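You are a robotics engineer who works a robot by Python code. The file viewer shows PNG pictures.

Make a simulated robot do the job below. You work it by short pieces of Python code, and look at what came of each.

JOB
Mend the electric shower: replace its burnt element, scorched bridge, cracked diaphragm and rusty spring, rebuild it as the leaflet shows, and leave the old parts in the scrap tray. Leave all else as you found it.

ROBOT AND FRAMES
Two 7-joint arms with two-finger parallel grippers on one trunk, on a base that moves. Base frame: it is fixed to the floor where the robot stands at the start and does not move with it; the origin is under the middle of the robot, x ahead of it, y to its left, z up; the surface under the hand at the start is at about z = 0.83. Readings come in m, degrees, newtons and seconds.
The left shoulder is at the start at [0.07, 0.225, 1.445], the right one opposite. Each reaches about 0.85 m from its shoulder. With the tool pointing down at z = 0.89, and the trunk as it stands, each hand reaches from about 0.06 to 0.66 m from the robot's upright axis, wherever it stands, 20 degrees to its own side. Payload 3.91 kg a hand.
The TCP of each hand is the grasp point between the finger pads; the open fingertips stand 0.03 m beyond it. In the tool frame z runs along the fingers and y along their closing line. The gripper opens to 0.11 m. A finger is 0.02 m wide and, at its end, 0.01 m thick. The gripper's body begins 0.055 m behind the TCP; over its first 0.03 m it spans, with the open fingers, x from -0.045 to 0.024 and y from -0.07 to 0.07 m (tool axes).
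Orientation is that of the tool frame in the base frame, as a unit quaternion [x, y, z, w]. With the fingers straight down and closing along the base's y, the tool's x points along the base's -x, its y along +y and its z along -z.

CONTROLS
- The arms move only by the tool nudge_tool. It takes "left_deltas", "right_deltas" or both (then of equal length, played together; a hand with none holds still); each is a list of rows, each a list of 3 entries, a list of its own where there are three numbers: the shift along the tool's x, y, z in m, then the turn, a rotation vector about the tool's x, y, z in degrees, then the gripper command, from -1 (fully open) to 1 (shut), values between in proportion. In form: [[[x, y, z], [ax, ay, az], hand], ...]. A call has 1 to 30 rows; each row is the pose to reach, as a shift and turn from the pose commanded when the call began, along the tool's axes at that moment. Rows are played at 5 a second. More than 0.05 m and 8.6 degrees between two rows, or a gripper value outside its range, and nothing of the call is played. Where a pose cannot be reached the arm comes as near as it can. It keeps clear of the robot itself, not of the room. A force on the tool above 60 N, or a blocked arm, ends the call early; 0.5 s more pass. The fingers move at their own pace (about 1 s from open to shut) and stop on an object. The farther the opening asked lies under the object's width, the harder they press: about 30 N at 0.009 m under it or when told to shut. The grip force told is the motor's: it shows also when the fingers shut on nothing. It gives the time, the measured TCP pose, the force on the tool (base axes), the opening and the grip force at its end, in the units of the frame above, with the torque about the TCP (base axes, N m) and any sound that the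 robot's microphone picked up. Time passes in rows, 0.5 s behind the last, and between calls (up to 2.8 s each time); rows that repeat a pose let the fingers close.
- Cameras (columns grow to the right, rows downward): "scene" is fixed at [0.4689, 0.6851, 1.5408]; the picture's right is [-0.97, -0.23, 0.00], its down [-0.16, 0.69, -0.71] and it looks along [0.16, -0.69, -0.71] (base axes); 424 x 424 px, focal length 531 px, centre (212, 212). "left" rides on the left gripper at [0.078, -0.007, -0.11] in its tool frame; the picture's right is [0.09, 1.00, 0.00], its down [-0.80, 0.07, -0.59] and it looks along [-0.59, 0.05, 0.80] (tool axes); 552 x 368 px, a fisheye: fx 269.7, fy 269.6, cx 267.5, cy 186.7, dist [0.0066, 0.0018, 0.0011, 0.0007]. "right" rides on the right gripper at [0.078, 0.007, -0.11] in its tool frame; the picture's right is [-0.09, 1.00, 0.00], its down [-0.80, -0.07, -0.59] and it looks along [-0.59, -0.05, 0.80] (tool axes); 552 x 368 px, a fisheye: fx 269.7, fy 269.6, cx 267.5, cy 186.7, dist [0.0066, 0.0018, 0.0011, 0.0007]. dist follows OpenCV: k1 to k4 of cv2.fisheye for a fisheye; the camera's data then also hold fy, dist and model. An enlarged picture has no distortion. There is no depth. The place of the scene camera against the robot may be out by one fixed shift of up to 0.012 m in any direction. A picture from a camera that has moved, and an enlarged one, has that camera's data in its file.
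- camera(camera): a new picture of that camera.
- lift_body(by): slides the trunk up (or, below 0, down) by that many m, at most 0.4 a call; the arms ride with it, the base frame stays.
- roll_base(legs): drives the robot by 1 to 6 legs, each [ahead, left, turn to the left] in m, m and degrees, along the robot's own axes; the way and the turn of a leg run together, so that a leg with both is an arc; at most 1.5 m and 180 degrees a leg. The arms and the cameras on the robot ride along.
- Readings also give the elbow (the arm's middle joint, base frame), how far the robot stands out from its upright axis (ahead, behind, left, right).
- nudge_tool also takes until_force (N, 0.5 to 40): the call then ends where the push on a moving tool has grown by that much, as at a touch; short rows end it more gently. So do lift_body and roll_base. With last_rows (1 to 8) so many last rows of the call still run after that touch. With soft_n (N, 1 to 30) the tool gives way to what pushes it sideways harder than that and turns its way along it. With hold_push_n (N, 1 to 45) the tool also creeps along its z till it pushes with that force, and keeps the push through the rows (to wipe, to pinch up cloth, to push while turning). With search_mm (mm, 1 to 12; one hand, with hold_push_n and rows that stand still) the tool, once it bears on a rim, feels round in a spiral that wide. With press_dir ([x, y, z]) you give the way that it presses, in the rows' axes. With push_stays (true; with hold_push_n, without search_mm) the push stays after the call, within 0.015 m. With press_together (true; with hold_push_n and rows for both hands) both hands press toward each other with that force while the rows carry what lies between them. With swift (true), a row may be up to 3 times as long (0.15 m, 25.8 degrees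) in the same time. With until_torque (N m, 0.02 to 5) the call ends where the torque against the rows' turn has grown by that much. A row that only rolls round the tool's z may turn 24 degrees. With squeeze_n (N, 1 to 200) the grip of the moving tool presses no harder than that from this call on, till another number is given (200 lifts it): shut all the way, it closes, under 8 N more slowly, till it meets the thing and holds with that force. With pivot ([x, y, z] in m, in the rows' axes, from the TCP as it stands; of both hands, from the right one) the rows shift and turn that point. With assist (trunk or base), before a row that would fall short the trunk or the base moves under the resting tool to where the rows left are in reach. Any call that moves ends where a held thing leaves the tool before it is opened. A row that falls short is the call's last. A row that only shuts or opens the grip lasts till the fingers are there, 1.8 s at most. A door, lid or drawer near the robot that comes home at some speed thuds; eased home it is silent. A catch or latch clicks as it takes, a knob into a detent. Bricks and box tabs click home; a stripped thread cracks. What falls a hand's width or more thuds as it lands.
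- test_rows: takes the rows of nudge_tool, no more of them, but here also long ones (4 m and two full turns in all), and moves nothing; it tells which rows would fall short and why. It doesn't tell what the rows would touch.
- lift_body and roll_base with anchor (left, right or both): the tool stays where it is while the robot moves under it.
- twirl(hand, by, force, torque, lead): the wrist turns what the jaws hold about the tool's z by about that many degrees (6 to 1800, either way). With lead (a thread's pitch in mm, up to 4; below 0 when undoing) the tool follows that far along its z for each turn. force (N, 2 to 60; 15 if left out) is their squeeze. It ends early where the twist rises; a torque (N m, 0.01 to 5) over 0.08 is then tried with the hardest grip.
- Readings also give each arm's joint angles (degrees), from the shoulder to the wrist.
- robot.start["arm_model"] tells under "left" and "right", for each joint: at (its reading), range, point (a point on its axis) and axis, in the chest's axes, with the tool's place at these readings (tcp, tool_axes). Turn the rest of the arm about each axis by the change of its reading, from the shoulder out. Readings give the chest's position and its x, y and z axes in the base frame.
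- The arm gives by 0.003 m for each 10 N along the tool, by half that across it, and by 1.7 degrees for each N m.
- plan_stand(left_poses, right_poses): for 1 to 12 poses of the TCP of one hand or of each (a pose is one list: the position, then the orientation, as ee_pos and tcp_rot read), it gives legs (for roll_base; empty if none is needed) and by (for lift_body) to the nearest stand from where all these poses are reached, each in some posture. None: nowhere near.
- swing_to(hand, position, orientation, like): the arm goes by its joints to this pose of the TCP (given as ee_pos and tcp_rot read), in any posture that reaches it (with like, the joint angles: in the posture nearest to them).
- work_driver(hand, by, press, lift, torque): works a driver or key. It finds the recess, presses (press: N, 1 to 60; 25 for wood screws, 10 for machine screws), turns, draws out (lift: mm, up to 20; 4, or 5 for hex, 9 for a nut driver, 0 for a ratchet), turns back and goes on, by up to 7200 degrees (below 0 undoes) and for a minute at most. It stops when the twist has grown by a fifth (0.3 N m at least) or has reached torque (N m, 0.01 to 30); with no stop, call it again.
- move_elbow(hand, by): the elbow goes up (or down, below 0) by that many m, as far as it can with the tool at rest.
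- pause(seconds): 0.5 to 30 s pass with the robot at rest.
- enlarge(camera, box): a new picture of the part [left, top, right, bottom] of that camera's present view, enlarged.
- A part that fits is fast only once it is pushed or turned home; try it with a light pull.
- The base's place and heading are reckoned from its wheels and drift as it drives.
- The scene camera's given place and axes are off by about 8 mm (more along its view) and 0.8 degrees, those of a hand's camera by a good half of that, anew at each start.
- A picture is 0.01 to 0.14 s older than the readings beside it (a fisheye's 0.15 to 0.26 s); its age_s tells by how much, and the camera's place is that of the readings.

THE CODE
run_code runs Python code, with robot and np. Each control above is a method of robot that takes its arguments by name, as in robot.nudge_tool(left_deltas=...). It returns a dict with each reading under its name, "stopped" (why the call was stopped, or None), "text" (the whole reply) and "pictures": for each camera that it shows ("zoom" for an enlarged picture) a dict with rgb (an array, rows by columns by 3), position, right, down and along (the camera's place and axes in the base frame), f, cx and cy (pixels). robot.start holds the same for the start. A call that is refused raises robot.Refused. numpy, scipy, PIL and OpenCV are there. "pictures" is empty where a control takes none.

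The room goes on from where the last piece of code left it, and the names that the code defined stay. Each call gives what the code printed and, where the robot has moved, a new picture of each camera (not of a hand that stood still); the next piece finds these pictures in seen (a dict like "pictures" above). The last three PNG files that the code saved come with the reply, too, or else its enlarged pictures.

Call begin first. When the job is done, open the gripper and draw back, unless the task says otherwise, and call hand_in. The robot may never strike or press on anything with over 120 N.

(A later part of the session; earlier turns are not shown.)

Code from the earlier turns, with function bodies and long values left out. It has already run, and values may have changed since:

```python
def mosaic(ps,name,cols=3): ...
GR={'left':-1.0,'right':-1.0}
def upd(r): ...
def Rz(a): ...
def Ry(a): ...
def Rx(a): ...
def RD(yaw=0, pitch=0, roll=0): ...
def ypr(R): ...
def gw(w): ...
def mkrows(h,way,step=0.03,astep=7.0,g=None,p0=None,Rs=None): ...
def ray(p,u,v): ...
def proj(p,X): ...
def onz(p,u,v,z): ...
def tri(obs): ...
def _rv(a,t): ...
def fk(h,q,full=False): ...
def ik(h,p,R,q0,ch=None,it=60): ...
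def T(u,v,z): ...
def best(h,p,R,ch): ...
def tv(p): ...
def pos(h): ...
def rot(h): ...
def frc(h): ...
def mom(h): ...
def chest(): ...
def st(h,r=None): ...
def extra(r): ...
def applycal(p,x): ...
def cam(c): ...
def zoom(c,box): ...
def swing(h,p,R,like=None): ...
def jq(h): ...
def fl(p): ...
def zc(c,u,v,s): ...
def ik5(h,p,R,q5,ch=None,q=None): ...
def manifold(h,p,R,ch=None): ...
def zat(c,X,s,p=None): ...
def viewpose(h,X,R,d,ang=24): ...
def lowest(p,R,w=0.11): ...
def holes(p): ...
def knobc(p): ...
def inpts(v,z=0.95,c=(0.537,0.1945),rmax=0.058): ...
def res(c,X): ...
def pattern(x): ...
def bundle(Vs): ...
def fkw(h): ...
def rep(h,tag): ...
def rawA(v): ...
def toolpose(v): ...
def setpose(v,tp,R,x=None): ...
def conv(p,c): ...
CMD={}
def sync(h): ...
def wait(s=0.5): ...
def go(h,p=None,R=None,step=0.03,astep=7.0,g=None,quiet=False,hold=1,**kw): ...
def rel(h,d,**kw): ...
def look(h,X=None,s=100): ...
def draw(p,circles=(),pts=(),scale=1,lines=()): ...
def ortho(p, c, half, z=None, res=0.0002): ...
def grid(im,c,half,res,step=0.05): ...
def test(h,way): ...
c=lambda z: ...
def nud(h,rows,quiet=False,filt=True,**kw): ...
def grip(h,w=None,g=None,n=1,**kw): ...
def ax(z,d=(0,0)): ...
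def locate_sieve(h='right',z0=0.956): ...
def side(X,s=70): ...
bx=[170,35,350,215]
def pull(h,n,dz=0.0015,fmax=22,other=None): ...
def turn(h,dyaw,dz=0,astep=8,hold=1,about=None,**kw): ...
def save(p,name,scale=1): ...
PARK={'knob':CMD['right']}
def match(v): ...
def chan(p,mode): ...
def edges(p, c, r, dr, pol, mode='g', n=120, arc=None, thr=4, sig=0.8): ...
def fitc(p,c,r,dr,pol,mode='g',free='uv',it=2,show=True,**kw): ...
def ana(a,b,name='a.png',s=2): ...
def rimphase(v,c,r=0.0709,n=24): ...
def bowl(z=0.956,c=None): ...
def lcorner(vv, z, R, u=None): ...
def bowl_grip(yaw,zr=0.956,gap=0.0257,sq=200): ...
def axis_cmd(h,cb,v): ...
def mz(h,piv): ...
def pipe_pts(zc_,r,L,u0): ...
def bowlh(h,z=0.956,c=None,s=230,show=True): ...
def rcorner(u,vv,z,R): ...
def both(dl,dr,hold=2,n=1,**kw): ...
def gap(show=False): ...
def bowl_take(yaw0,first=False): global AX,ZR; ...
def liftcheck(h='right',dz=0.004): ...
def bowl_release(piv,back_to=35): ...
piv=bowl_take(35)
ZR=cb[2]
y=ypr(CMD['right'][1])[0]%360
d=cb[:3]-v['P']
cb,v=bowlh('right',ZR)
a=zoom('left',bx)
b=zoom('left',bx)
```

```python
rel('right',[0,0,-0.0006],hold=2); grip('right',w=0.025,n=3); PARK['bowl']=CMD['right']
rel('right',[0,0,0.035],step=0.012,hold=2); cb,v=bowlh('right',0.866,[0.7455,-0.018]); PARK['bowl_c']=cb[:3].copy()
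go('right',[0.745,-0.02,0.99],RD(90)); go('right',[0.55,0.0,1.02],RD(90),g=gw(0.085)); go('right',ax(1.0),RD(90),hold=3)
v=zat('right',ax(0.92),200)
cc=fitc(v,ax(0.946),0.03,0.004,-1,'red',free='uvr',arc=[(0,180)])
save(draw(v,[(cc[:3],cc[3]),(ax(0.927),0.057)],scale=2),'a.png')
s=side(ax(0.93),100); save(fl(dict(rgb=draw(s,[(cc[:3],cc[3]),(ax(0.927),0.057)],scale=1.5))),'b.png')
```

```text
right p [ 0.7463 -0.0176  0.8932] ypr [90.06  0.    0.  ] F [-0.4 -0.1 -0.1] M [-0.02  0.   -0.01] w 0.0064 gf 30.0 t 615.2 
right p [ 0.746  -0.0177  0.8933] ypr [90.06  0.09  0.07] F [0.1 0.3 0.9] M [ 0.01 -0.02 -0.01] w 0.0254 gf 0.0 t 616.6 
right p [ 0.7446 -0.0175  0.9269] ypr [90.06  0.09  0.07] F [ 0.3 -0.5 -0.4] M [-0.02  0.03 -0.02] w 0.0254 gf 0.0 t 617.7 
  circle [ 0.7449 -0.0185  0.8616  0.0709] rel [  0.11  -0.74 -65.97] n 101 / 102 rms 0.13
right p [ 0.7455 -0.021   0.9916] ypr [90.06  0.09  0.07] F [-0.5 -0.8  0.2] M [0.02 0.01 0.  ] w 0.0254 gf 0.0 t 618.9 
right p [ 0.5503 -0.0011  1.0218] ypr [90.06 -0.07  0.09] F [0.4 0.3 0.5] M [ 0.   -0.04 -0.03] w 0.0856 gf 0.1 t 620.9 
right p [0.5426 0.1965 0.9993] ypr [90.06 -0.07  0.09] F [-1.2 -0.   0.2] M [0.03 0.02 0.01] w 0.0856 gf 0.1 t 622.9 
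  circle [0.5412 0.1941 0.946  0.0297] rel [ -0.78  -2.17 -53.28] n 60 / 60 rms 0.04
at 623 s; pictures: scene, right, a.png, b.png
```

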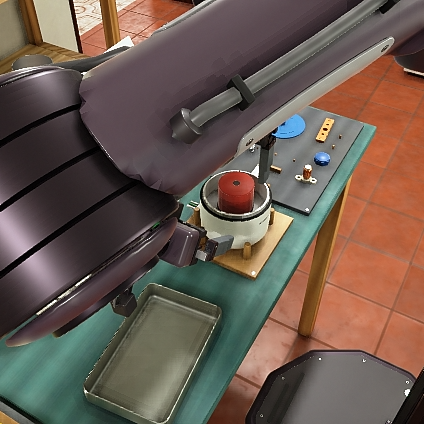

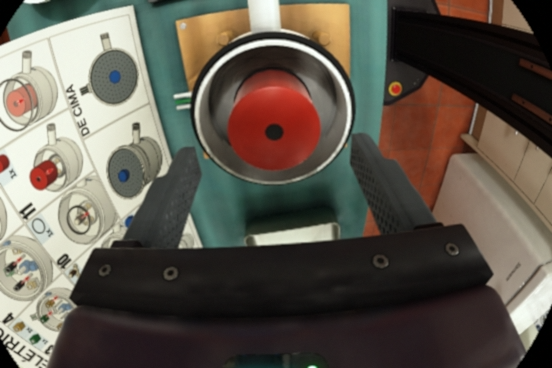

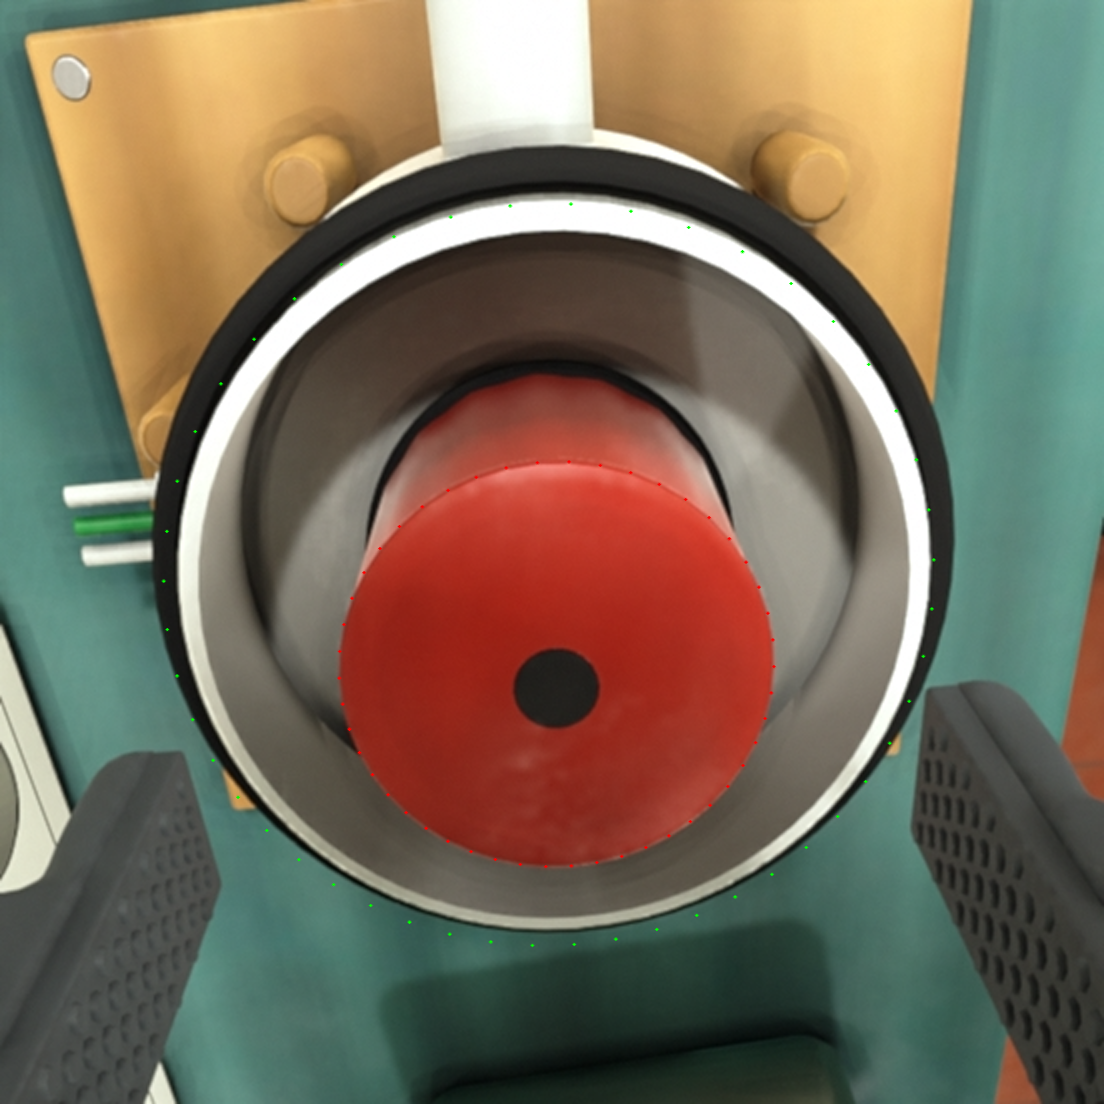

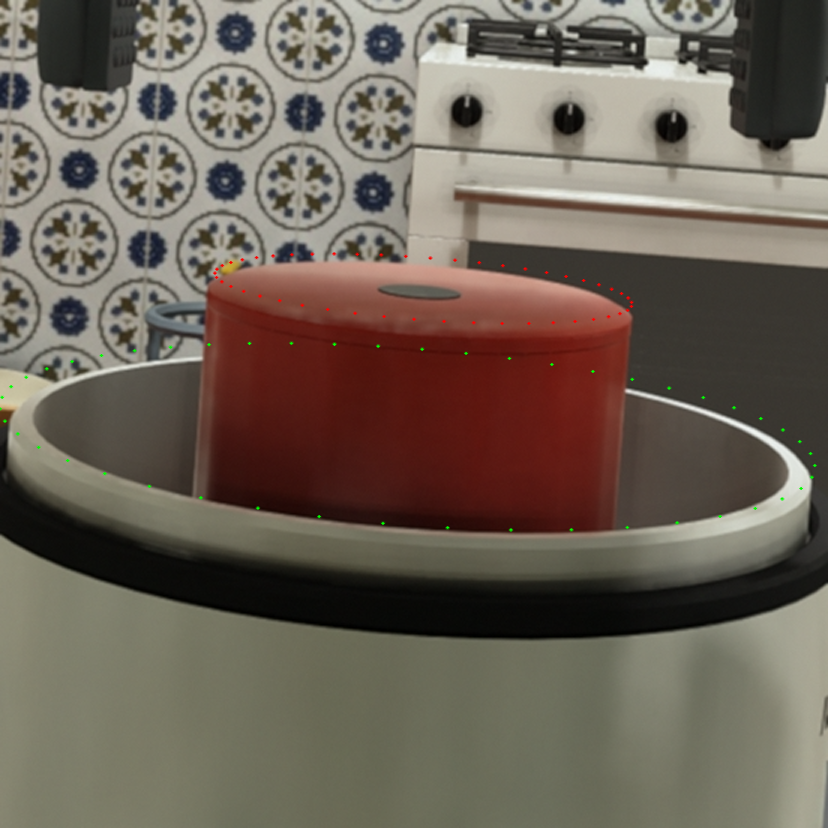

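```python
ci=fitc(v,ax(0.9235),0.0525,0.0025,+1,'white',free='uvr')
cc=fitc(v,[*ci[:2],0.9445],0.03,0.003,-1,'red',free='uvz',arc=[(0,180)])
cd=fitc(v,[*ci[:2],0.945],0.006,0.002,+1,'red',free='uvr')
AX=ci[:2].copy(); d=cc[:3]-v['P']
def cupm(h='right',z=0.9445,c=None,show=True):
    c=AX if c is None else c
    v=zat(h,[c[0],c[1],z],140); cd=fitc(v,[c[0],c[1],z],0.006,0.004,+1,'red',free='uvr',show=False)
    cc=fitc(v,[cd[0],cd[1],z],0.03,0.002,-1,'red',free='uvz',arc=[(-10,190)] if abs(ypr(v['R'])[0]-90)<20 else None,show=show); return cc,v
rel('right',d+[0,0,0.02],step=0.01,g=gw(0.072),hold=3); cc,v=cupm(); d=cc[:3]-v['P']
rel('right',d+[0,0,0.007],step=0.005,hold=3); grip('right',g=1,n=3,squeeze_n=200); cc,v=cupm(); CUP_IN=cc[:3]-v['P']
a=zoom('left',bx); pull('right',4,fmax=6); b=zoom('left',bx); ana(a,b,s=1.6); save(v,'b.png')
```

```text
circle [0.5413 0.1959 0.9235 0.0535] rel [ -0.69  -0.36 -75.78] n 120 / 120 rms 0.04
  circle [0.5413 0.195  0.9442 0.03  ] rel [ -0.76  -1.27 -55.1 ] n 60 / 60 rms 0.05
  circle [0.5413 0.1951 0.945  0.0059] rel [ -0.76  -1.16 -54.28] n 120 / 120 rms 0.03
right p [0.5415 0.1946 0.9652] ypr [89.99 -0.14  0.18] F [ 0.2 -0.5  0. ] M [ 0.01 -0.06 -0.02] w 0.0723 gf 0.0 t 624.4 
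  circle [0.5413 0.1964 0.9452 0.03  ] rel [  0.14   1.7  -19.93] n 66 / 66 rms 0.03
right p [0.5426 0.1964 0.9526] ypr [89.99 -0.14  0.18] F [ 0.1  0.1 -0.6] M [-0.01 -0.05 -0.01] w 0.0723 gf 0.1 t 625.7 
right p [0.5421 0.1977 0.9519] ypr [89.9  -0.16  0.02] F [-1.9 -1.8  3. ] M [-0.02 -0.05  0.  ] w 0.0587 gf 29.9 t 627.3 
  circle [0.5418 0.1981 0.9437 0.03  ] rel [ 0.11  0.76 -8.69] n 54 / 62 rms 0.09
0 z 0.9521 F [-0.4 -0.4 -3.4] M [-0.07  0.03  0.01] w 0.0587 
1 z 0.9543 F [ 0.2 -0.5 -4.8] M [-0.05  0.05  0.02] w 0.0587 
2 z 0.9555 F [-1.1 -1.3 -3.8] M [-0.07  0.09 -0.02] w 0.0587 
3 z 0.9572 F [-0.9  0.3 -4.6] M [0.03 0.03 0.  ] w 0.0587
at 630 s; pictures: scene, right, a.png, b.png
```

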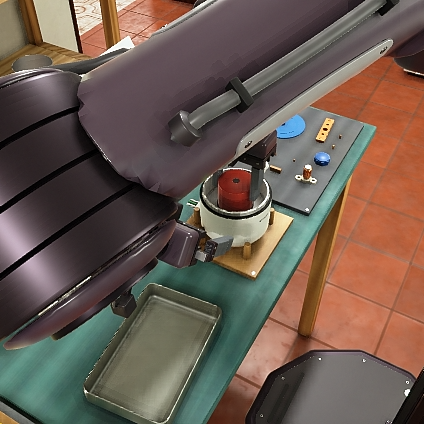

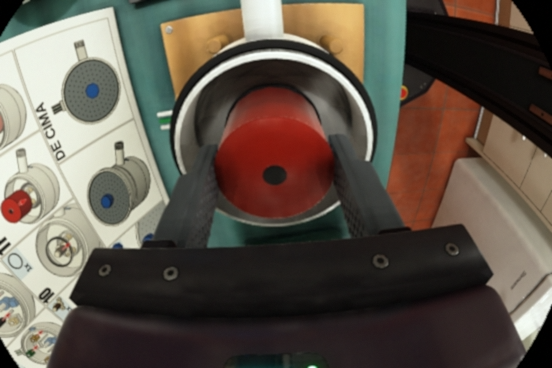

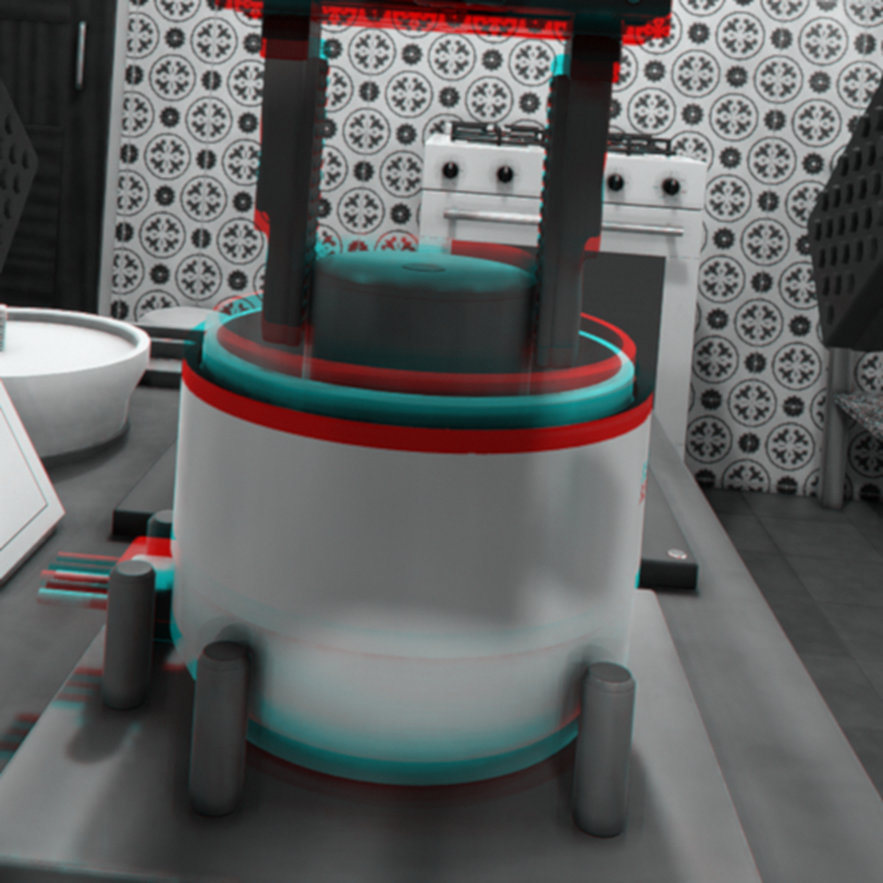

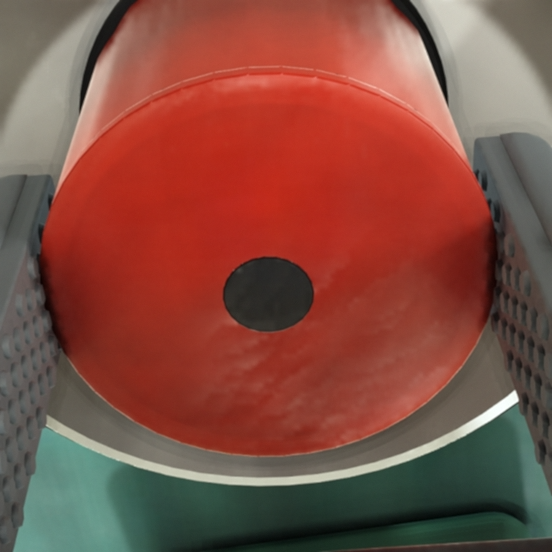

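```python
rel('right',[0,0,-0.0058],step=0.002,hold=2)
ims=[zat('right',ax(0.9),150)]
for i in range(10):
    r=turn('right',2 if i<4 else 5,astep=1.0,hold=2)
    if abs(mom('right')[2])>0.8 or r['stopped']: break
ims.append(zat('right',ax(0.9),150)); mosaic(ims,'a.png',2)
```

```text
right p [0.5412 0.1974 0.9521] ypr [89.9  -0.05 -0.32] F [ 0.2  0.3 -2.2] M [-0.   -0.06  0.  ] w 0.0587 gf 30.0 t 631.2 
right p [0.5418 0.1956 0.9513] ypr [91.37  0.14 -0.18] F [-0.4 -2.3  0.1] M [-0.05  0.01 -0.16] w 0.0587 gf 29.8 t 632.1 
right p [0.542  0.1957 0.9515] ypr [92.93  0.25  0.05] F [-0.1 -3.6 -0.4] M [-0.02  0.   -0.47] w 0.0587 gf 29.7 t 633.0 
right p [0.5417 0.1957 0.9515] ypr [94.97  0.16 -0.02] F [ 1.7 -3.  -1.1] M [ 0.01 -0.08 -0.45] w 0.0587 gf 29.9 t 633.9 
right p [0.5418 0.1959 0.9516] ypr [97.08  0.24 -0.1 ] F [ 1.1 -2.5 -0.3] M [-0.03 -0.04 -0.42] w 0.0587 gf 30.1 t 634.8 
right p [0.5413 0.1958 0.9517] ypr [102.35   0.08  -0.08] F [-1.1 -1.8 -1.6] M [-0.07  0.18 -0.32] w 0.0587 gf 29.9 t 636.3 
right p [0.5416 0.196  0.9518] ypr [107.3    0.16   0.33] F [-1.4 -2.8 -0.9] M [-0.04  0.03 -0.29] w 0.0587 gf 29.8 t 637.8 
right p [0.5413 0.1959 0.9518] ypr [112.49  -0.09   0.08] F [-0.7 -1.5 -0.4] M [-0.02  0.06 -0.17] w 0.0587 gf 30.3 t 639.3 
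right p [0.5404 0.1954 0.9529] ypr [117.45   0.04   0.41] F [-1.4 -2.6  2.2] M [-0.07  0.07 -0.14] w 0.0587 gf 29.7 t 640.8 
right p [0.5404 0.1953 0.9529] ypr [122.83   0.16   0.6 ] F [-2.1 -2.2 -1.3] M [-0.03  0.14 -0.1 ] w 0.0587 gf 30.3 t 642.3 
right p [0.5401 0.1954 0.9529] ypr [127.86   0.03   0.25] F [-0.9 -2.6 -2. ] M [-0.07  0.14 -0.06] w 0.0587 gf 30.3 t 643.9
at 644 s; pictures: scene, right, a.png
```

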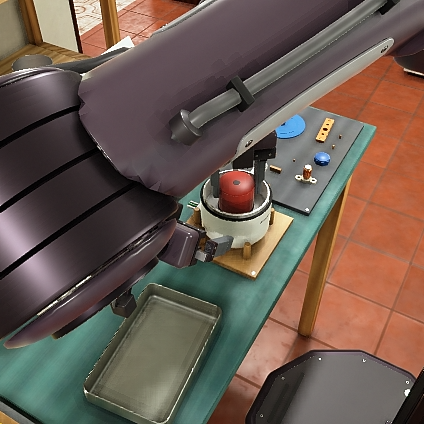

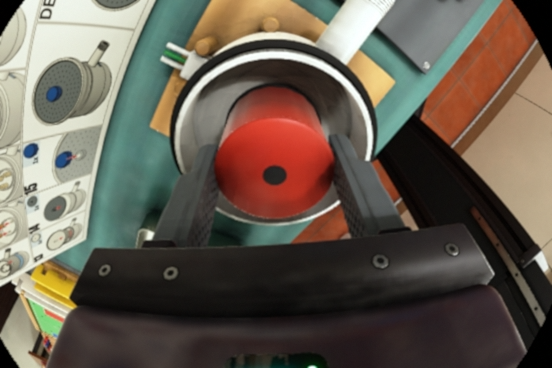

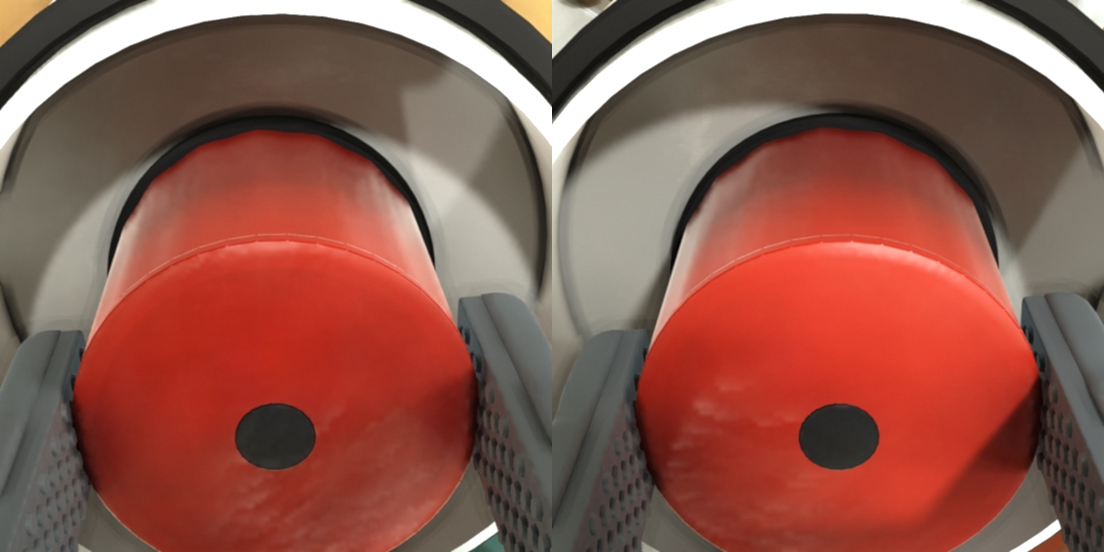

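```python
def bodym(h='right',z=0.9235,c=None,s=230,show=True,free='uvz',**kw):
    c=AX if c is None else c
    v=zat(h,[c[0],c[1],z],s); ci=fitc(v,[c[0],c[1],z],0.0535,0.003,+1,'white',free=free,show=show,**kw); return ci,v
ci,v=bodym()
for k in range(3):
    r=turn('right',70,0.0004,astep=6); ci,v=bodym()
    if r['stopped']: break
rel('right',[0,0,0.003],step=0.0015,hold=2); ci,v=bodym(); save(v,'a.png')
```

```text
circle [0.5395 0.1957 0.9248 0.0535] rel [ -0.22   0.21 -28.43] n 99 / 101 rms 0.19
right p [0.54   0.1957 0.9531] ypr [-161.94   -0.23    0.22] F [-1.  -0.5 -1.3] M [-0.1   0.19 -0.07] w 0.0587 gf 30.2 t 646.7 
  circle [0.5399 0.1961 0.9241 0.0535] rel [ -0.32  -0.24 -28.57] n 93 / 96 rms 0.15
right p [0.5406 0.1954 0.9533] ypr [-91.82  -0.57   0.01] F [-2.4 -2.6 -1.2] M [-0.16  0.16  0.02] w 0.0587 gf 30.1 t 649.5 
  circle [0.5409 0.1954 0.9249 0.0535] rel [ -0.08  -0.57 -28.48] n 91 / 97 rms 0.08
right p [0.5412 0.196  0.9533] ypr [-22.17  -0.18  -0.18] F [ 0.1 -2.9 -1.3] M [-0.15  0.09 -0.02] w 0.0587 gf 29.9 t 652.3 
  circle [0.541  0.1953 0.9238 0.0535] rel [  0.35  -0.37 -28.96] n 94 / 98 rms 0.09
right p [0.5404 0.1966 0.9551] ypr [-22.17  -0.18  -0.18] F [-1.  -1.  -5.3] M [-0.13  0.09  0.04] w 0.0587 gf 30.1 t 653.2 
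  circle [0.5408 0.1961 0.9265 0.0535] rel [  0.35  -0.3  -29.  ] n 92 / 96 rms 0.09
at 653 s; pictures: scene, right, a.png
```

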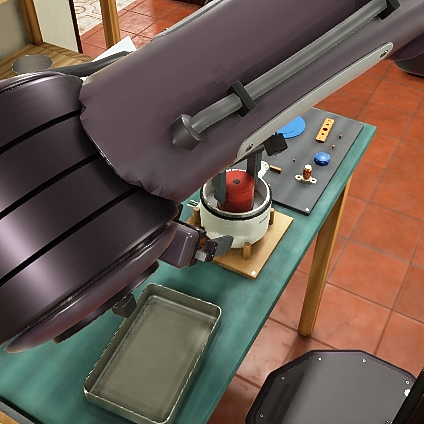

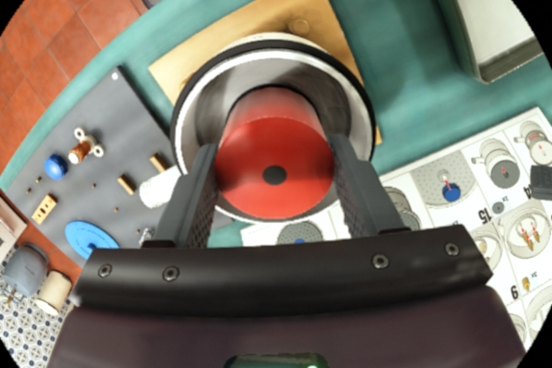

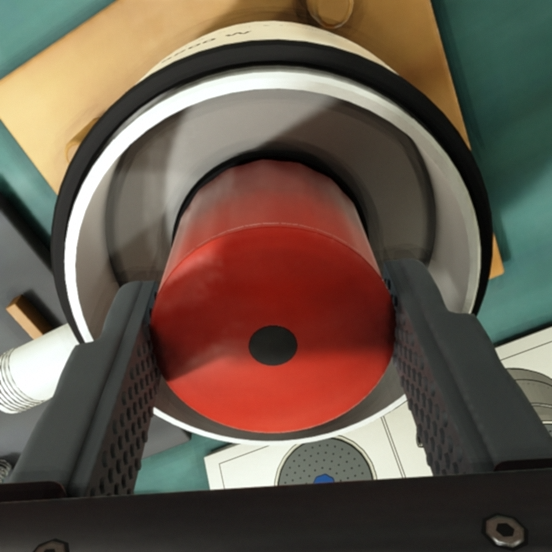

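```python
rel('right',[0,0,-0.003],step=0.0015,hold=2)
r=upd(robot.twirl(hand='right',by=-1080,force=20,lead=-1.5)); extra(r); st('right'); jq('right'); sync('right')
ci,v=bodym(); mosaic([v,fl(zoom('left',bx))],'a.png',2)
```

```text
right p [0.5404 0.1965 0.9532] ypr [-22.17  -0.29  -0.14] F [-0.2 -0.9 -1.9] M [-0.13  0.13 -0.04] w 0.0587 gf 29.8 t 654.1 
  >> fingers rolled: -550.0 | strokes: 4 | stopped: it has come off its thread and is still held
right p [0.543  0.1958 0.965 ] ypr [-11.77   0.08  -0.14] F [-0.3  0.8 -0.4] M [ 0.    0.   -0.01] w 0.0593 gf 17.0 t 695.3 STOP it has come off its thread and is still held
right q [84.5, 1.3, -127.7, 96.0, -52.9, -9.2, -165.0] elbow [ 0.5707 -0.029   1.4035]
  circle [0.5428 0.1956 0.9238 0.0535] rel [  0.75   0.19 -41.24] n 74 / 84 rms 0.07
at 695 s; pictures: scene, right, a.png
```

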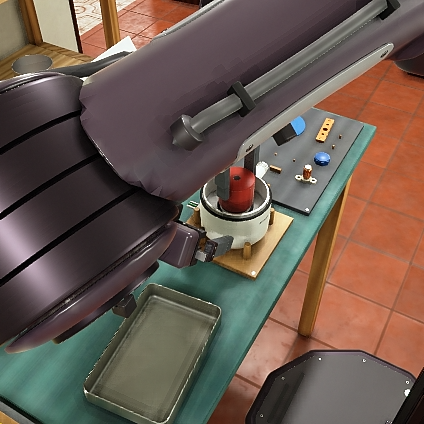

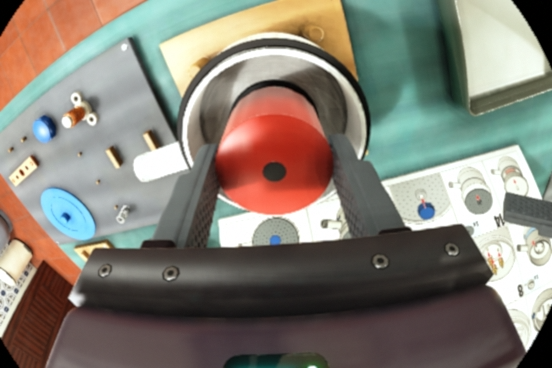

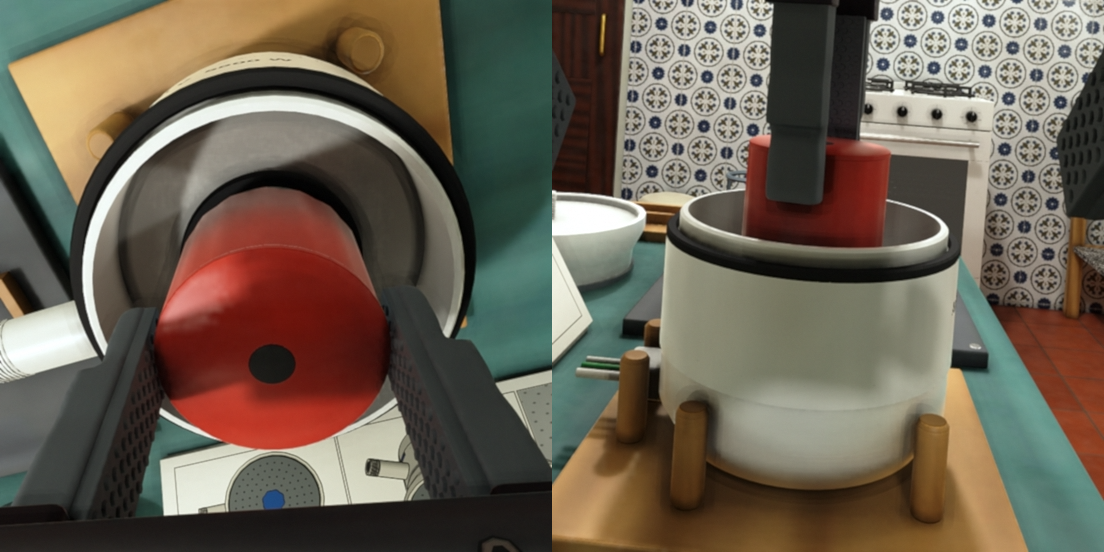

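```python
GR['right']=1.0
rel('right',[0,0,0.02],step=0.004,squeeze_n=20); rel('right',[0,0,0.05],step=0.007); a=zoom('left',bx)
y=ypr(CMD['right'][1])[0]%360; turn('right',90-y,astep=10)
go('right',[0.612,0.043,1.03],RD(90),step=0.02); go('right',[0.612,0.043,0.92],RD(90),step=0.015,hold=2)
r=go('right',[0.612,0.043,0.885],RD(90),step=0.0015,until_force=3); wait(0.5); st('right')
save(fl(a),'a.png')
```

```text
right p [0.5418 0.1952 0.9856] ypr [-11.77   0.08  -0.14] F [ 0.2 -0.2 -0.7] M [ 0.01 -0.01 -0.02] w 0.0593 gf 17.7 t 696.6 
right p [0.5396 0.1956 1.0356] ypr [-11.77   0.08  -0.14] F [ 0.2 -0.6 -0.8] M [-0.01 -0.05  0.  ] w 0.0593 gf 17.7 t 698.6 
right p [0.5409 0.1972 1.0357] ypr [89.99  0.16 -0.02] F [-0.4  0.7  0.4] M [ 0.01 -0.01  0.02] w 0.0593 gf 17.0 t 704.1 
right p [0.6129 0.0439 1.0311] ypr [90.15  0.16 -0.02] F [-0.6 -0.2 -0.9] M [ 0.02 -0.02  0.02] w 0.0593 gf 17.0 t 706.3 
right p [0.6099 0.0442 0.9191] ypr [90.15  0.16 -0.02] F [-0.1 -0.2 -1. ] M [-0.03  0.02  0.02] w 0.0593 gf 17.4 t 708.6 
  >> stopped in row 21 (right hand): the force on the tool changed by as much as was asked; the commanded pose now lies on the row's line, as far along as the tool got
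right p [0.612  0.0423 0.8917] ypr [90.15  0.25  0.05] F [-0.  -0.3 -0.9] M [ 0.02  0.02 -0.03] w 0.0593 gf 17.4 t 713.4 STOP stopped in row 21 (right hand): the force on the tool changed by as much as was asked; the commanded pose now lies on the row's line, as far along as the tool got
right p [0.6116 0.0425 0.8919] ypr [90.15  0.16 -0.02] F [-0.2 -0.6  0.1] M [-0.03  0.   -0.02] w 0.0593 gf 17.8 t 713.9
at 714 s; pictures: scene, right, a.png
```

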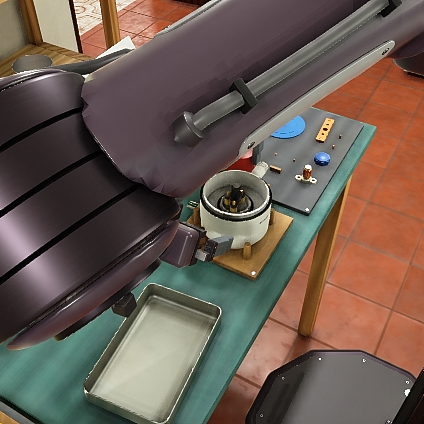

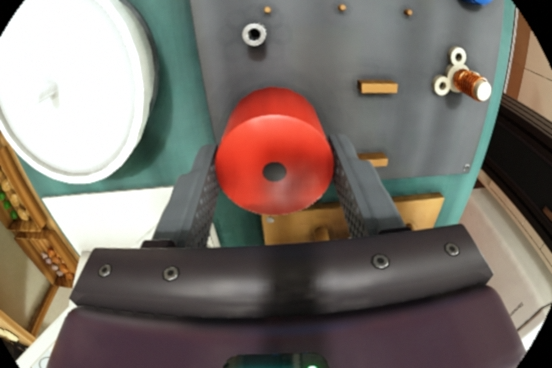

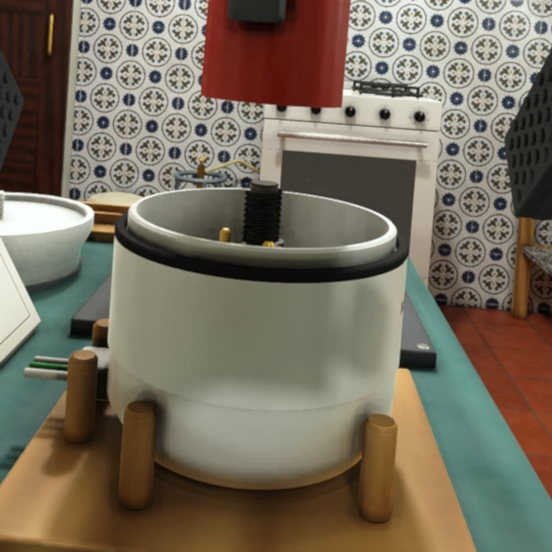

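```python
grip('right',w=0.072,n=3); PARK['cup']=CMD['right']
rel('right',[0,0,0.04],step=0.012,hold=2); cc,v=cupm('right',0.883,[0.612,0.043]); PARK['cup_c']=cc[:3].copy()
go('right',[0.58,0.06,1.0],RD(90),squeeze_n=200,g=gw(0.05)); go('right',ax(0.985),RD(90),hold=3)
ci,v=bodym(); AX=ci[:2].copy(); E1=zat('right',ax(0.91),100); E1['ci']=ci
go('right',ax(0.99,(0,0.045)),RD(90,25),hold=3); ci2,v2=bodym(); E2=zat('right',ax(0.91),100); E2['ci']=ci2
save(E1,'a.png',2); save(E2,'b.png',2)
```

```text
right p [0.6118 0.043  0.8917] ypr [89.9  -0.25 -0.05] F [0.3 0.1 0. ] M [-0.01  0.03  0.  ] w 0.0724 gf 0.0 t 715.1 
right p [0.6114 0.0418 0.9314] ypr [89.9  -0.25 -0.05] F [ 0.1  1.2 -0.1] M [-0.01  0.01  0.  ] w 0.0724 gf 0.0 t 717.0 
  circle [0.6122 0.0432 0.8797 0.03  ] rel [  0.85   1.3  -52.09] n 66 / 66 rms 0.03
right p [0.5801 0.0575 1.0009] ypr [89.9  -0.25 -0.05] F [-0.5  0.1 -0.1] M [-0.03  0.03  0.01] w 0.0502 gf 0.1 t 718.1 
right p [0.5407 0.196  0.9853] ypr [89.9  -0.23  0.11] F [0.1 0.2 0.5] M [ 0.02 -0.01  0.01] w 0.0502 gf 0.0 t 719.8 
  circle [0.5411 0.195  0.9241 0.0535] rel [  0.41  -1.17 -60.32] n 96 / 96 rms 0.06
  >> right hand out of reach, approached as far as the arm can: row 4 (row 4: the arm would meet the robot's body; short by 0.007 m and 4.0 degrees)
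right p [0.5413 0.2348 0.9877] ypr [89.76 21.14 -0.14] F [ 0.7  0.1 -0.2] M [-0.02  0.   -0.02] w 0.0502 gf 0.1 t 721.1 
  circle [0.5423 0.1961 0.9241 0.0535] rel [  1.15 -39.12 -63.96] n 96 / 99 rms 0.05
at 721 s; pictures: scene, right, a.png, b.png
```

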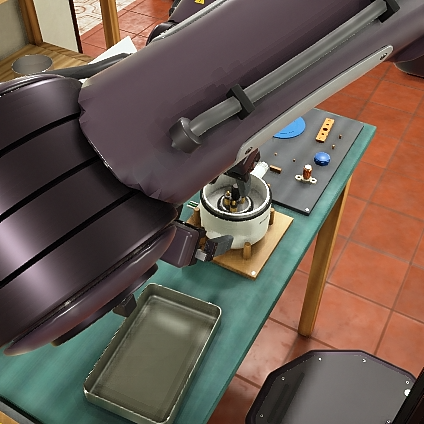

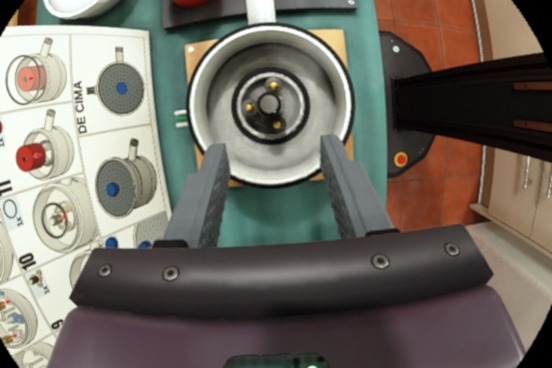

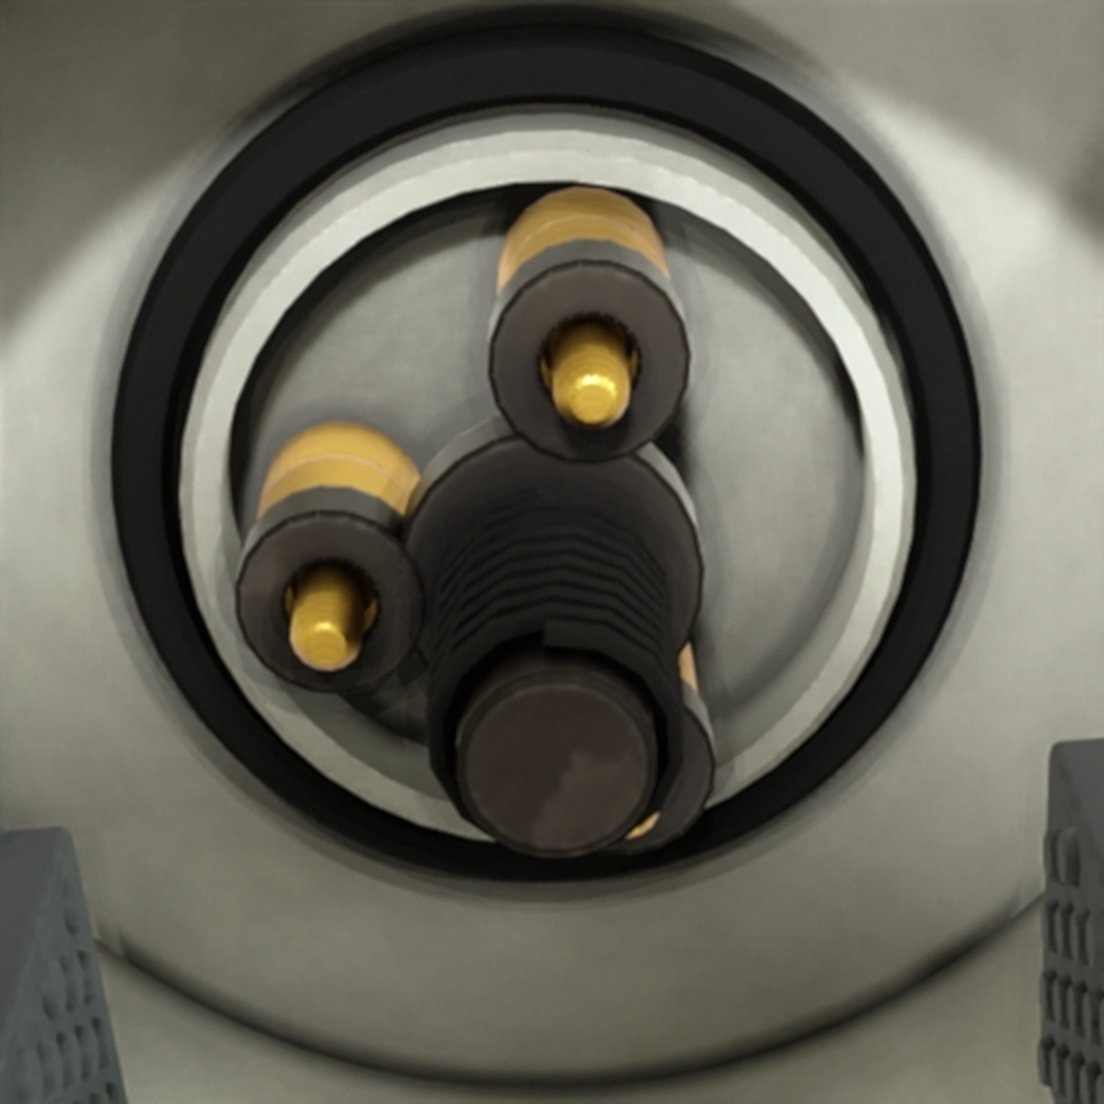

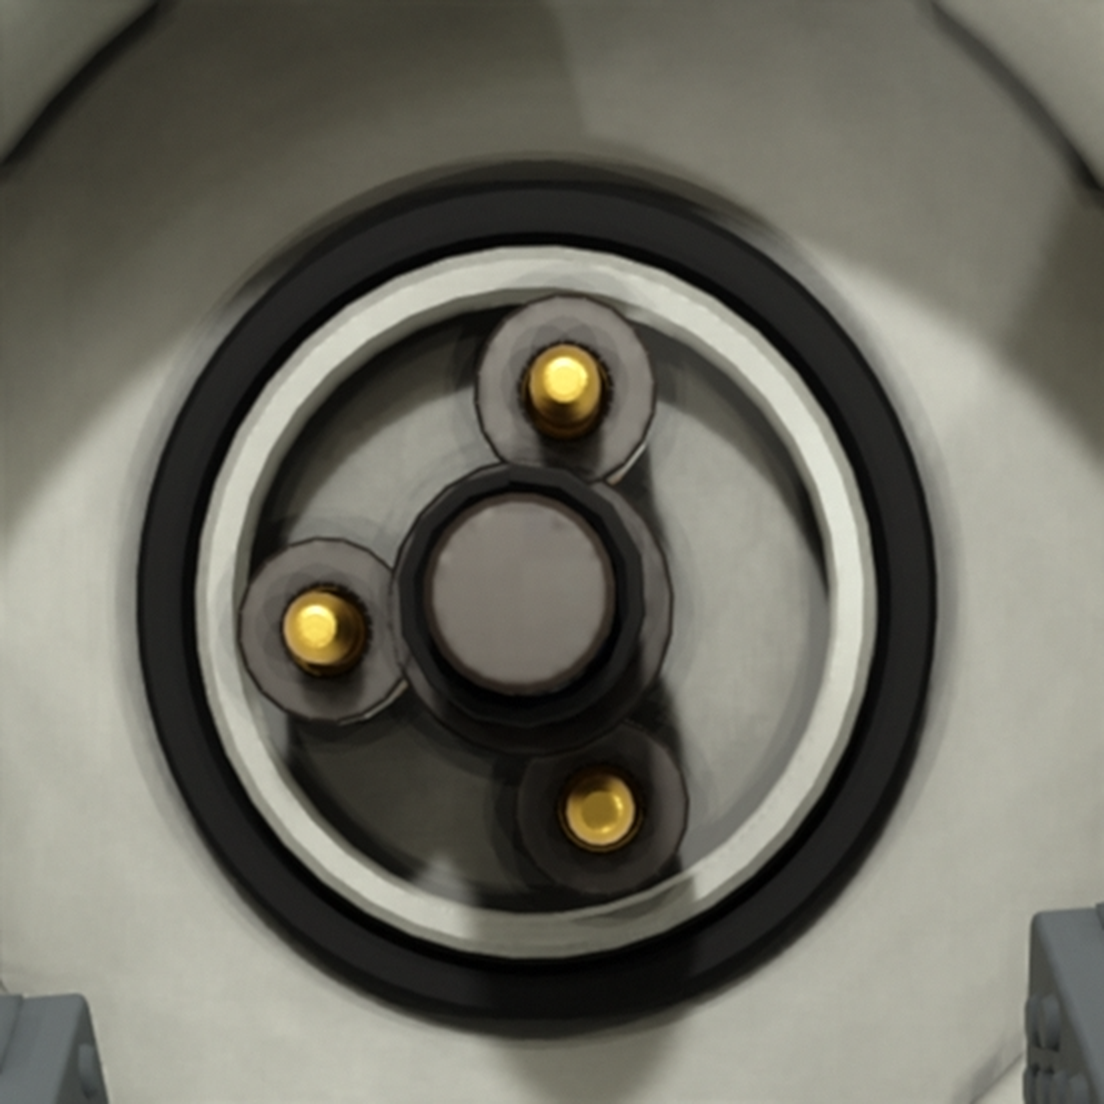

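```python
def shifted(p,d):
    p=dict(p); p['position']=p['position']+d; p['P']=p['P']+d; return p
e1=shifted(E1,np.r_[0,0,0.9235]-ci[:3]); e2=shifted(E2,np.r_[0,0,0.9235]-ci2[:3])
h2=lambda a,b:((a+0.5)/2-0.5,(b+0.5)/2-0.5)
def pol(X): return 'r %.1f ang %.1f z %.4f'%(np.hypot(X[0],X[1])*1000,np.degrees(np.arctan2(X[1],X[0])),X[2])
for n,a,b in [('pinA',(592,402),(566,378)),('pinB',(322,645),(316,627)),('coil',(556,765),(521,594)),('eyeA',(589,360),(566,391)),('eyeB',(331,600),(333,630))]:
    X,e=tri([(e1,*h2(*a)),(e2,*h2(*b))]); print(n,X*1000,e,pol(X))
    if n=='pinA': zp=X[2]
    if n=='eyeA': ze=X[2]
for n,b in [('A',(566,378)),('B',(316,627)),('C',(601,813))]: print(n,pol(onz(e2,*h2(*b),zp)))
for n,b in [('A',(566,391)),('B',(333,630)),('C',(603,810))]: print(n,pol(onz(e2,*h2(*b),ze)))
sc=np.linalg.norm(onz(e2,280,200,ze)-onz(e2,281,200,ze))/2*1000; print('mm/px',sc,'eye OD',178*sc,'hole',92*sc,'pin',73*sc,'hub',278*sc,'coil',250*sc*0.87)
for e in(e1,e2): fitc(e,[0,0,0.893],0.0225,0.002,+1,'g',free='uvr')
for e in(e1,e2): fitc(e,[0,0,0.888],0.0315,0.002,+1,'g',free='uvr')
```

```text
pinA [ -3.9981 -14.6887 915.77  ] [0.09, 0.09] r 15.2 ang -105.2 z 0.9158
pinB [ 15.185    0.1139 915.2072] [0.13, 0.13] r 15.2 ang 0.4 z 0.9152
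coil [ -0.1469   0.0203 936.2631] [0.1, 0.1] r 0.1 ang 172.1 z 0.9363
eyeA [ -3.9626 -14.6953 907.7643] [0.03, 0.03] r 15.2 ang -105.1 z 0.9078
eyeB [ 14.8431   0.1811 907.5777] [0.25, 0.25] r 14.8 ang 0.7 z 0.9076
A r 15.2 ang -105.6 z 0.9158
B r 15.0 ang 0.5 z 0.9158
C r 15.4 ang 105.7 z 0.9158
A r 15.2 ang -105.2 z 0.9078
B r 14.6 ang 0.8 z 0.9078
C r 15.5 ang 106.1 z 0.9078
mm/px 0.07224424052684737 eye OD 12.859474813778832 hole 6.646470128469958 pin 5.273829558459858 hub 20.08389886646357 coil 15.713122314589304
  circle [0.     0.0005 0.893  0.023 ] rel [  0.46  -0.69 -90.82] n 72 / 84 rms 0.25
  circle [ 0.0001 -0.0004  0.893   0.0237] rel [  1.25 -39.48 -94.46] n 117 / 118 rms 0.15
  circle [0.0001 0.0017 0.888  0.0326] rel [  0.48   0.51 -95.82] n 104 / 107 rms 0.12
  circle [0.0001 0.0001 0.888  0.0325] rel [  1.21 -39.03 -99.46] n 70 / 86 rms 0.13
at 721 s; pictures: none, as the robot has not moved
```

```python
SIDER=([0.54,0.035,0.99],RD(90,-45))
go('right',[0.54,0.10,1.02],RD(90,0),g=gw(0.09)); go('right',*SIDER,hold=1)
go('left',[0.54,0.30,1.03],RD(-90,0),g=gw(0.03)); go('left',ax(0.985),RD(-90,0),step=0.02,hold=3)
ci,v=bodym('left'); d=ci[:3]-v['P']
rel('left',d+[0,0,0.033],step=0.008,hold=3); ci,v=bodym('left'); d=ci[:3]-v['P']
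rel('left',d+[0,0,0.0235],step=0.004,hold=3); grip('left',g=1,n=3,squeeze_n=200); ci,v=bodym('left')
br=[180,30,370,220]; a=zoom('right',br); pull('left',4,fmax=6); b=zoom('right',br); ana(a,b,s=1.6); save(zat('left',ax(0.915),110),'b.png')
```

```text
right p [0.5424 0.098  1.0212] ypr [90.06  0.16 -0.02] F [ 0.9 -0.3 -0.2] M [-0.02  0.    0.02] w 0.0904 gf 0.0 t 723.3 
right p [0.5395 0.0349 0.9906] ypr [ 90.43 -45.02  -0.24] F [-0.4 -0.4 -0.3] M [-0.01  0.02  0.  ] w 0.0904 gf 0.1 t 726.0 
left p [0.5397 0.2988 1.0348] ypr [-90.1   0.    0. ] F [ 0.4 -0.1 -0.7] M [-0.01  0.02  0.04] w 0.0303 gf 0.2 t 728.9 
left p [0.5415 0.1947 0.9897] ypr [-90.1   0.    0. ] F [-0.3 -0.2  0.1] M [-0.04 -0.02  0.01] w 0.0303 gf 0.0 t 730.8 
  circle [0.5416 0.1952 0.925  0.0535] rel [ -0.23   0.65 -64.3 ] n 95 / 99 rms 0.07
left p [0.5406 0.1954 0.9558] ypr [-90.1   0.    0. ] F [0.8 0.4 0.1] M [ 0.    0.02 -0.02] w 0.0303 gf 0.1 t 732.3 
  circle [0.5416 0.1948 0.9241 0.0535] rel [  1.54  -0.03 -32.13] n 93 / 99 rms 0.06
left p [0.5428 0.1958 0.9466] ypr [-90.1   0.    0. ] F [0.2 1.3 0. ] M [-0.01 -0.   -0.01] w 0.0303 gf 0.1 t 733.6 
left p [0.5424 0.1953 0.9471] ypr [-90.1    0.16  -0.02] F [ 0.2 -0.5  0.2] M [-0.01  0.02  0.02] w 0.0147 gf 30.0 t 735.0 
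  circle [0.542  0.1948 0.924  0.0535] rel [ -0.77  -0.2  -23.57] n 94 / 97 rms 0.06
0 z 0.9486 F [-0.3 -0.9 -0.9] M [-0.07  0.01 -0.03] w 0.0147 
1 z 0.9504 F [-0.5 -1.6  0. ] M [-0.08 -0.   -0.03] w 0.0147 
2 z 0.9526 F [-2.1 -1.  -1.8] M [-0.02  0.05 -0.02] w 0.0147 
3 z 0.9542 F [-0.6 -1.1 -1.1] M [ 0.02  0.06 -0.02] w 0.0147
at 738 s; pictures: scene, right, left, a.png, b.png
```

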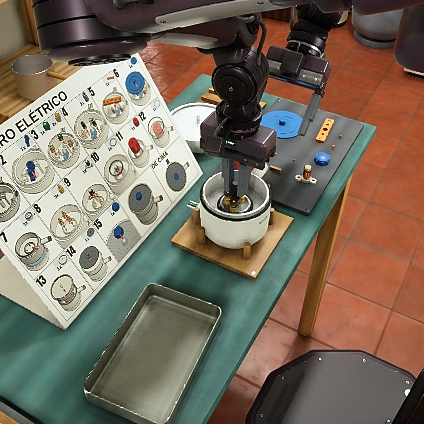

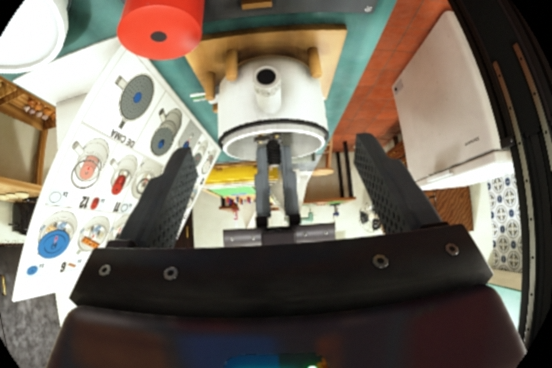

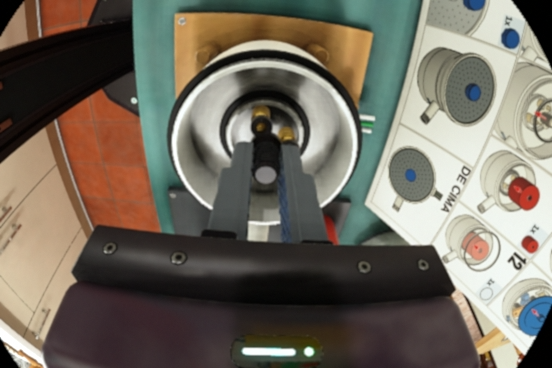

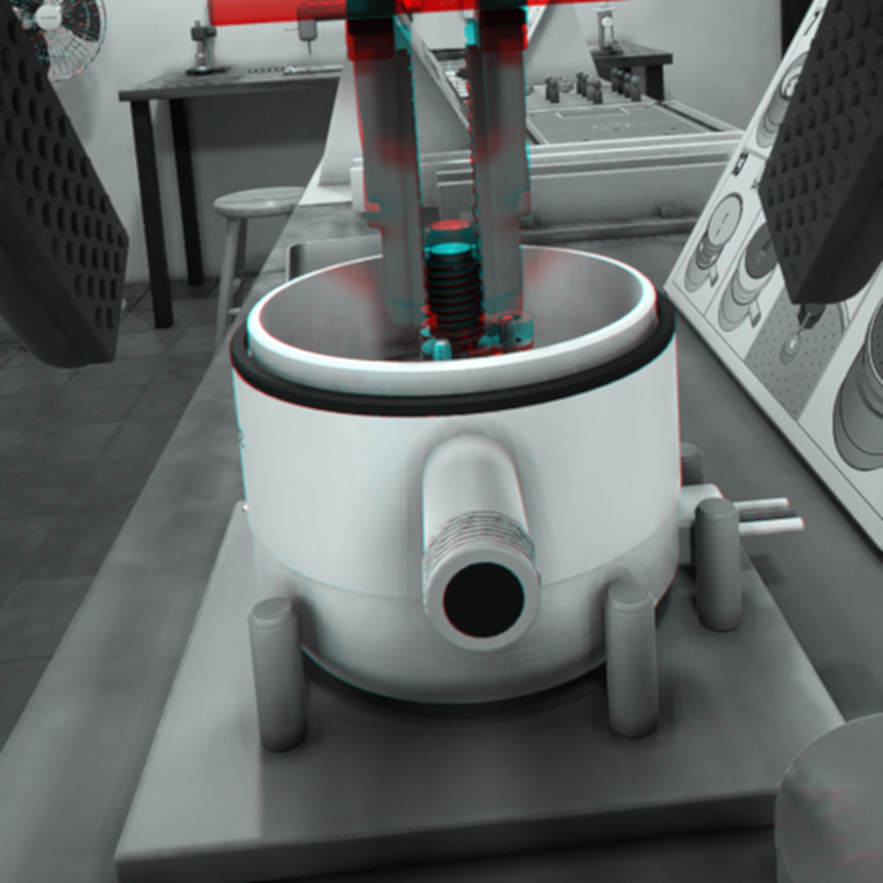

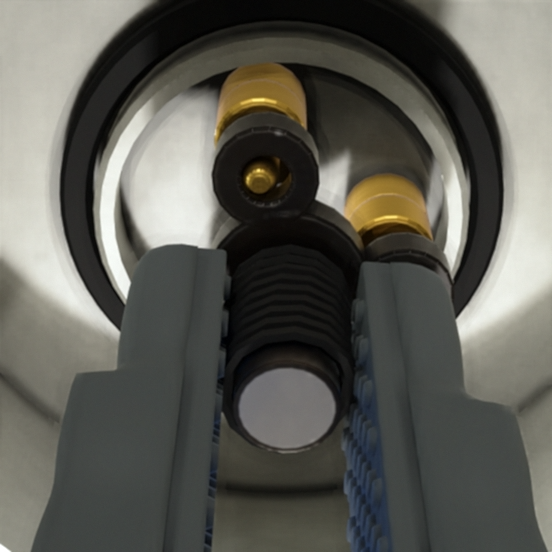

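```python
rel('left',[0,0,0.012],step=0.002,hold=1); rel('left',[0,0,0.04],step=0.01,hold=2)
a=zat('right',ax(0.91),90)
go('left',[0.53,0.42,1.0],RD(-90,0),step=0.025,hold=3); p=cam('left')
save(grid(ortho(p,[0.535,0.47,0.866],0.15,res=0.0004),[0.535,0.47],0.15,0.0004),'b.png'); save(fl(a),'a.png')
```

```text
left p [0.5423 0.1955 0.965 ] ypr [-90.1    0.16  -0.02] F [ 0.9  0.1 -1.1] M [ 0.02 -0.03  0.02] w 0.0147 gf 29.9 t 739.9 
left p [0.5448 0.1975 1.0077] ypr [-90.1    0.32  -0.05] F [-0.7  0.4  1. ] M [ 0.01 -0.04  0.01] w 0.0147 gf 29.8 t 741.2 
left p [0.5282 0.4216 0.9986] ypr [-90.1    0.16  -0.02] F [ 0.   0.6 -0.3] M [-0.01 -0.    0.04] w 0.0147 gf 30.2 t 743.7
at 744 s; pictures: scene, left, b.png, a.png
```

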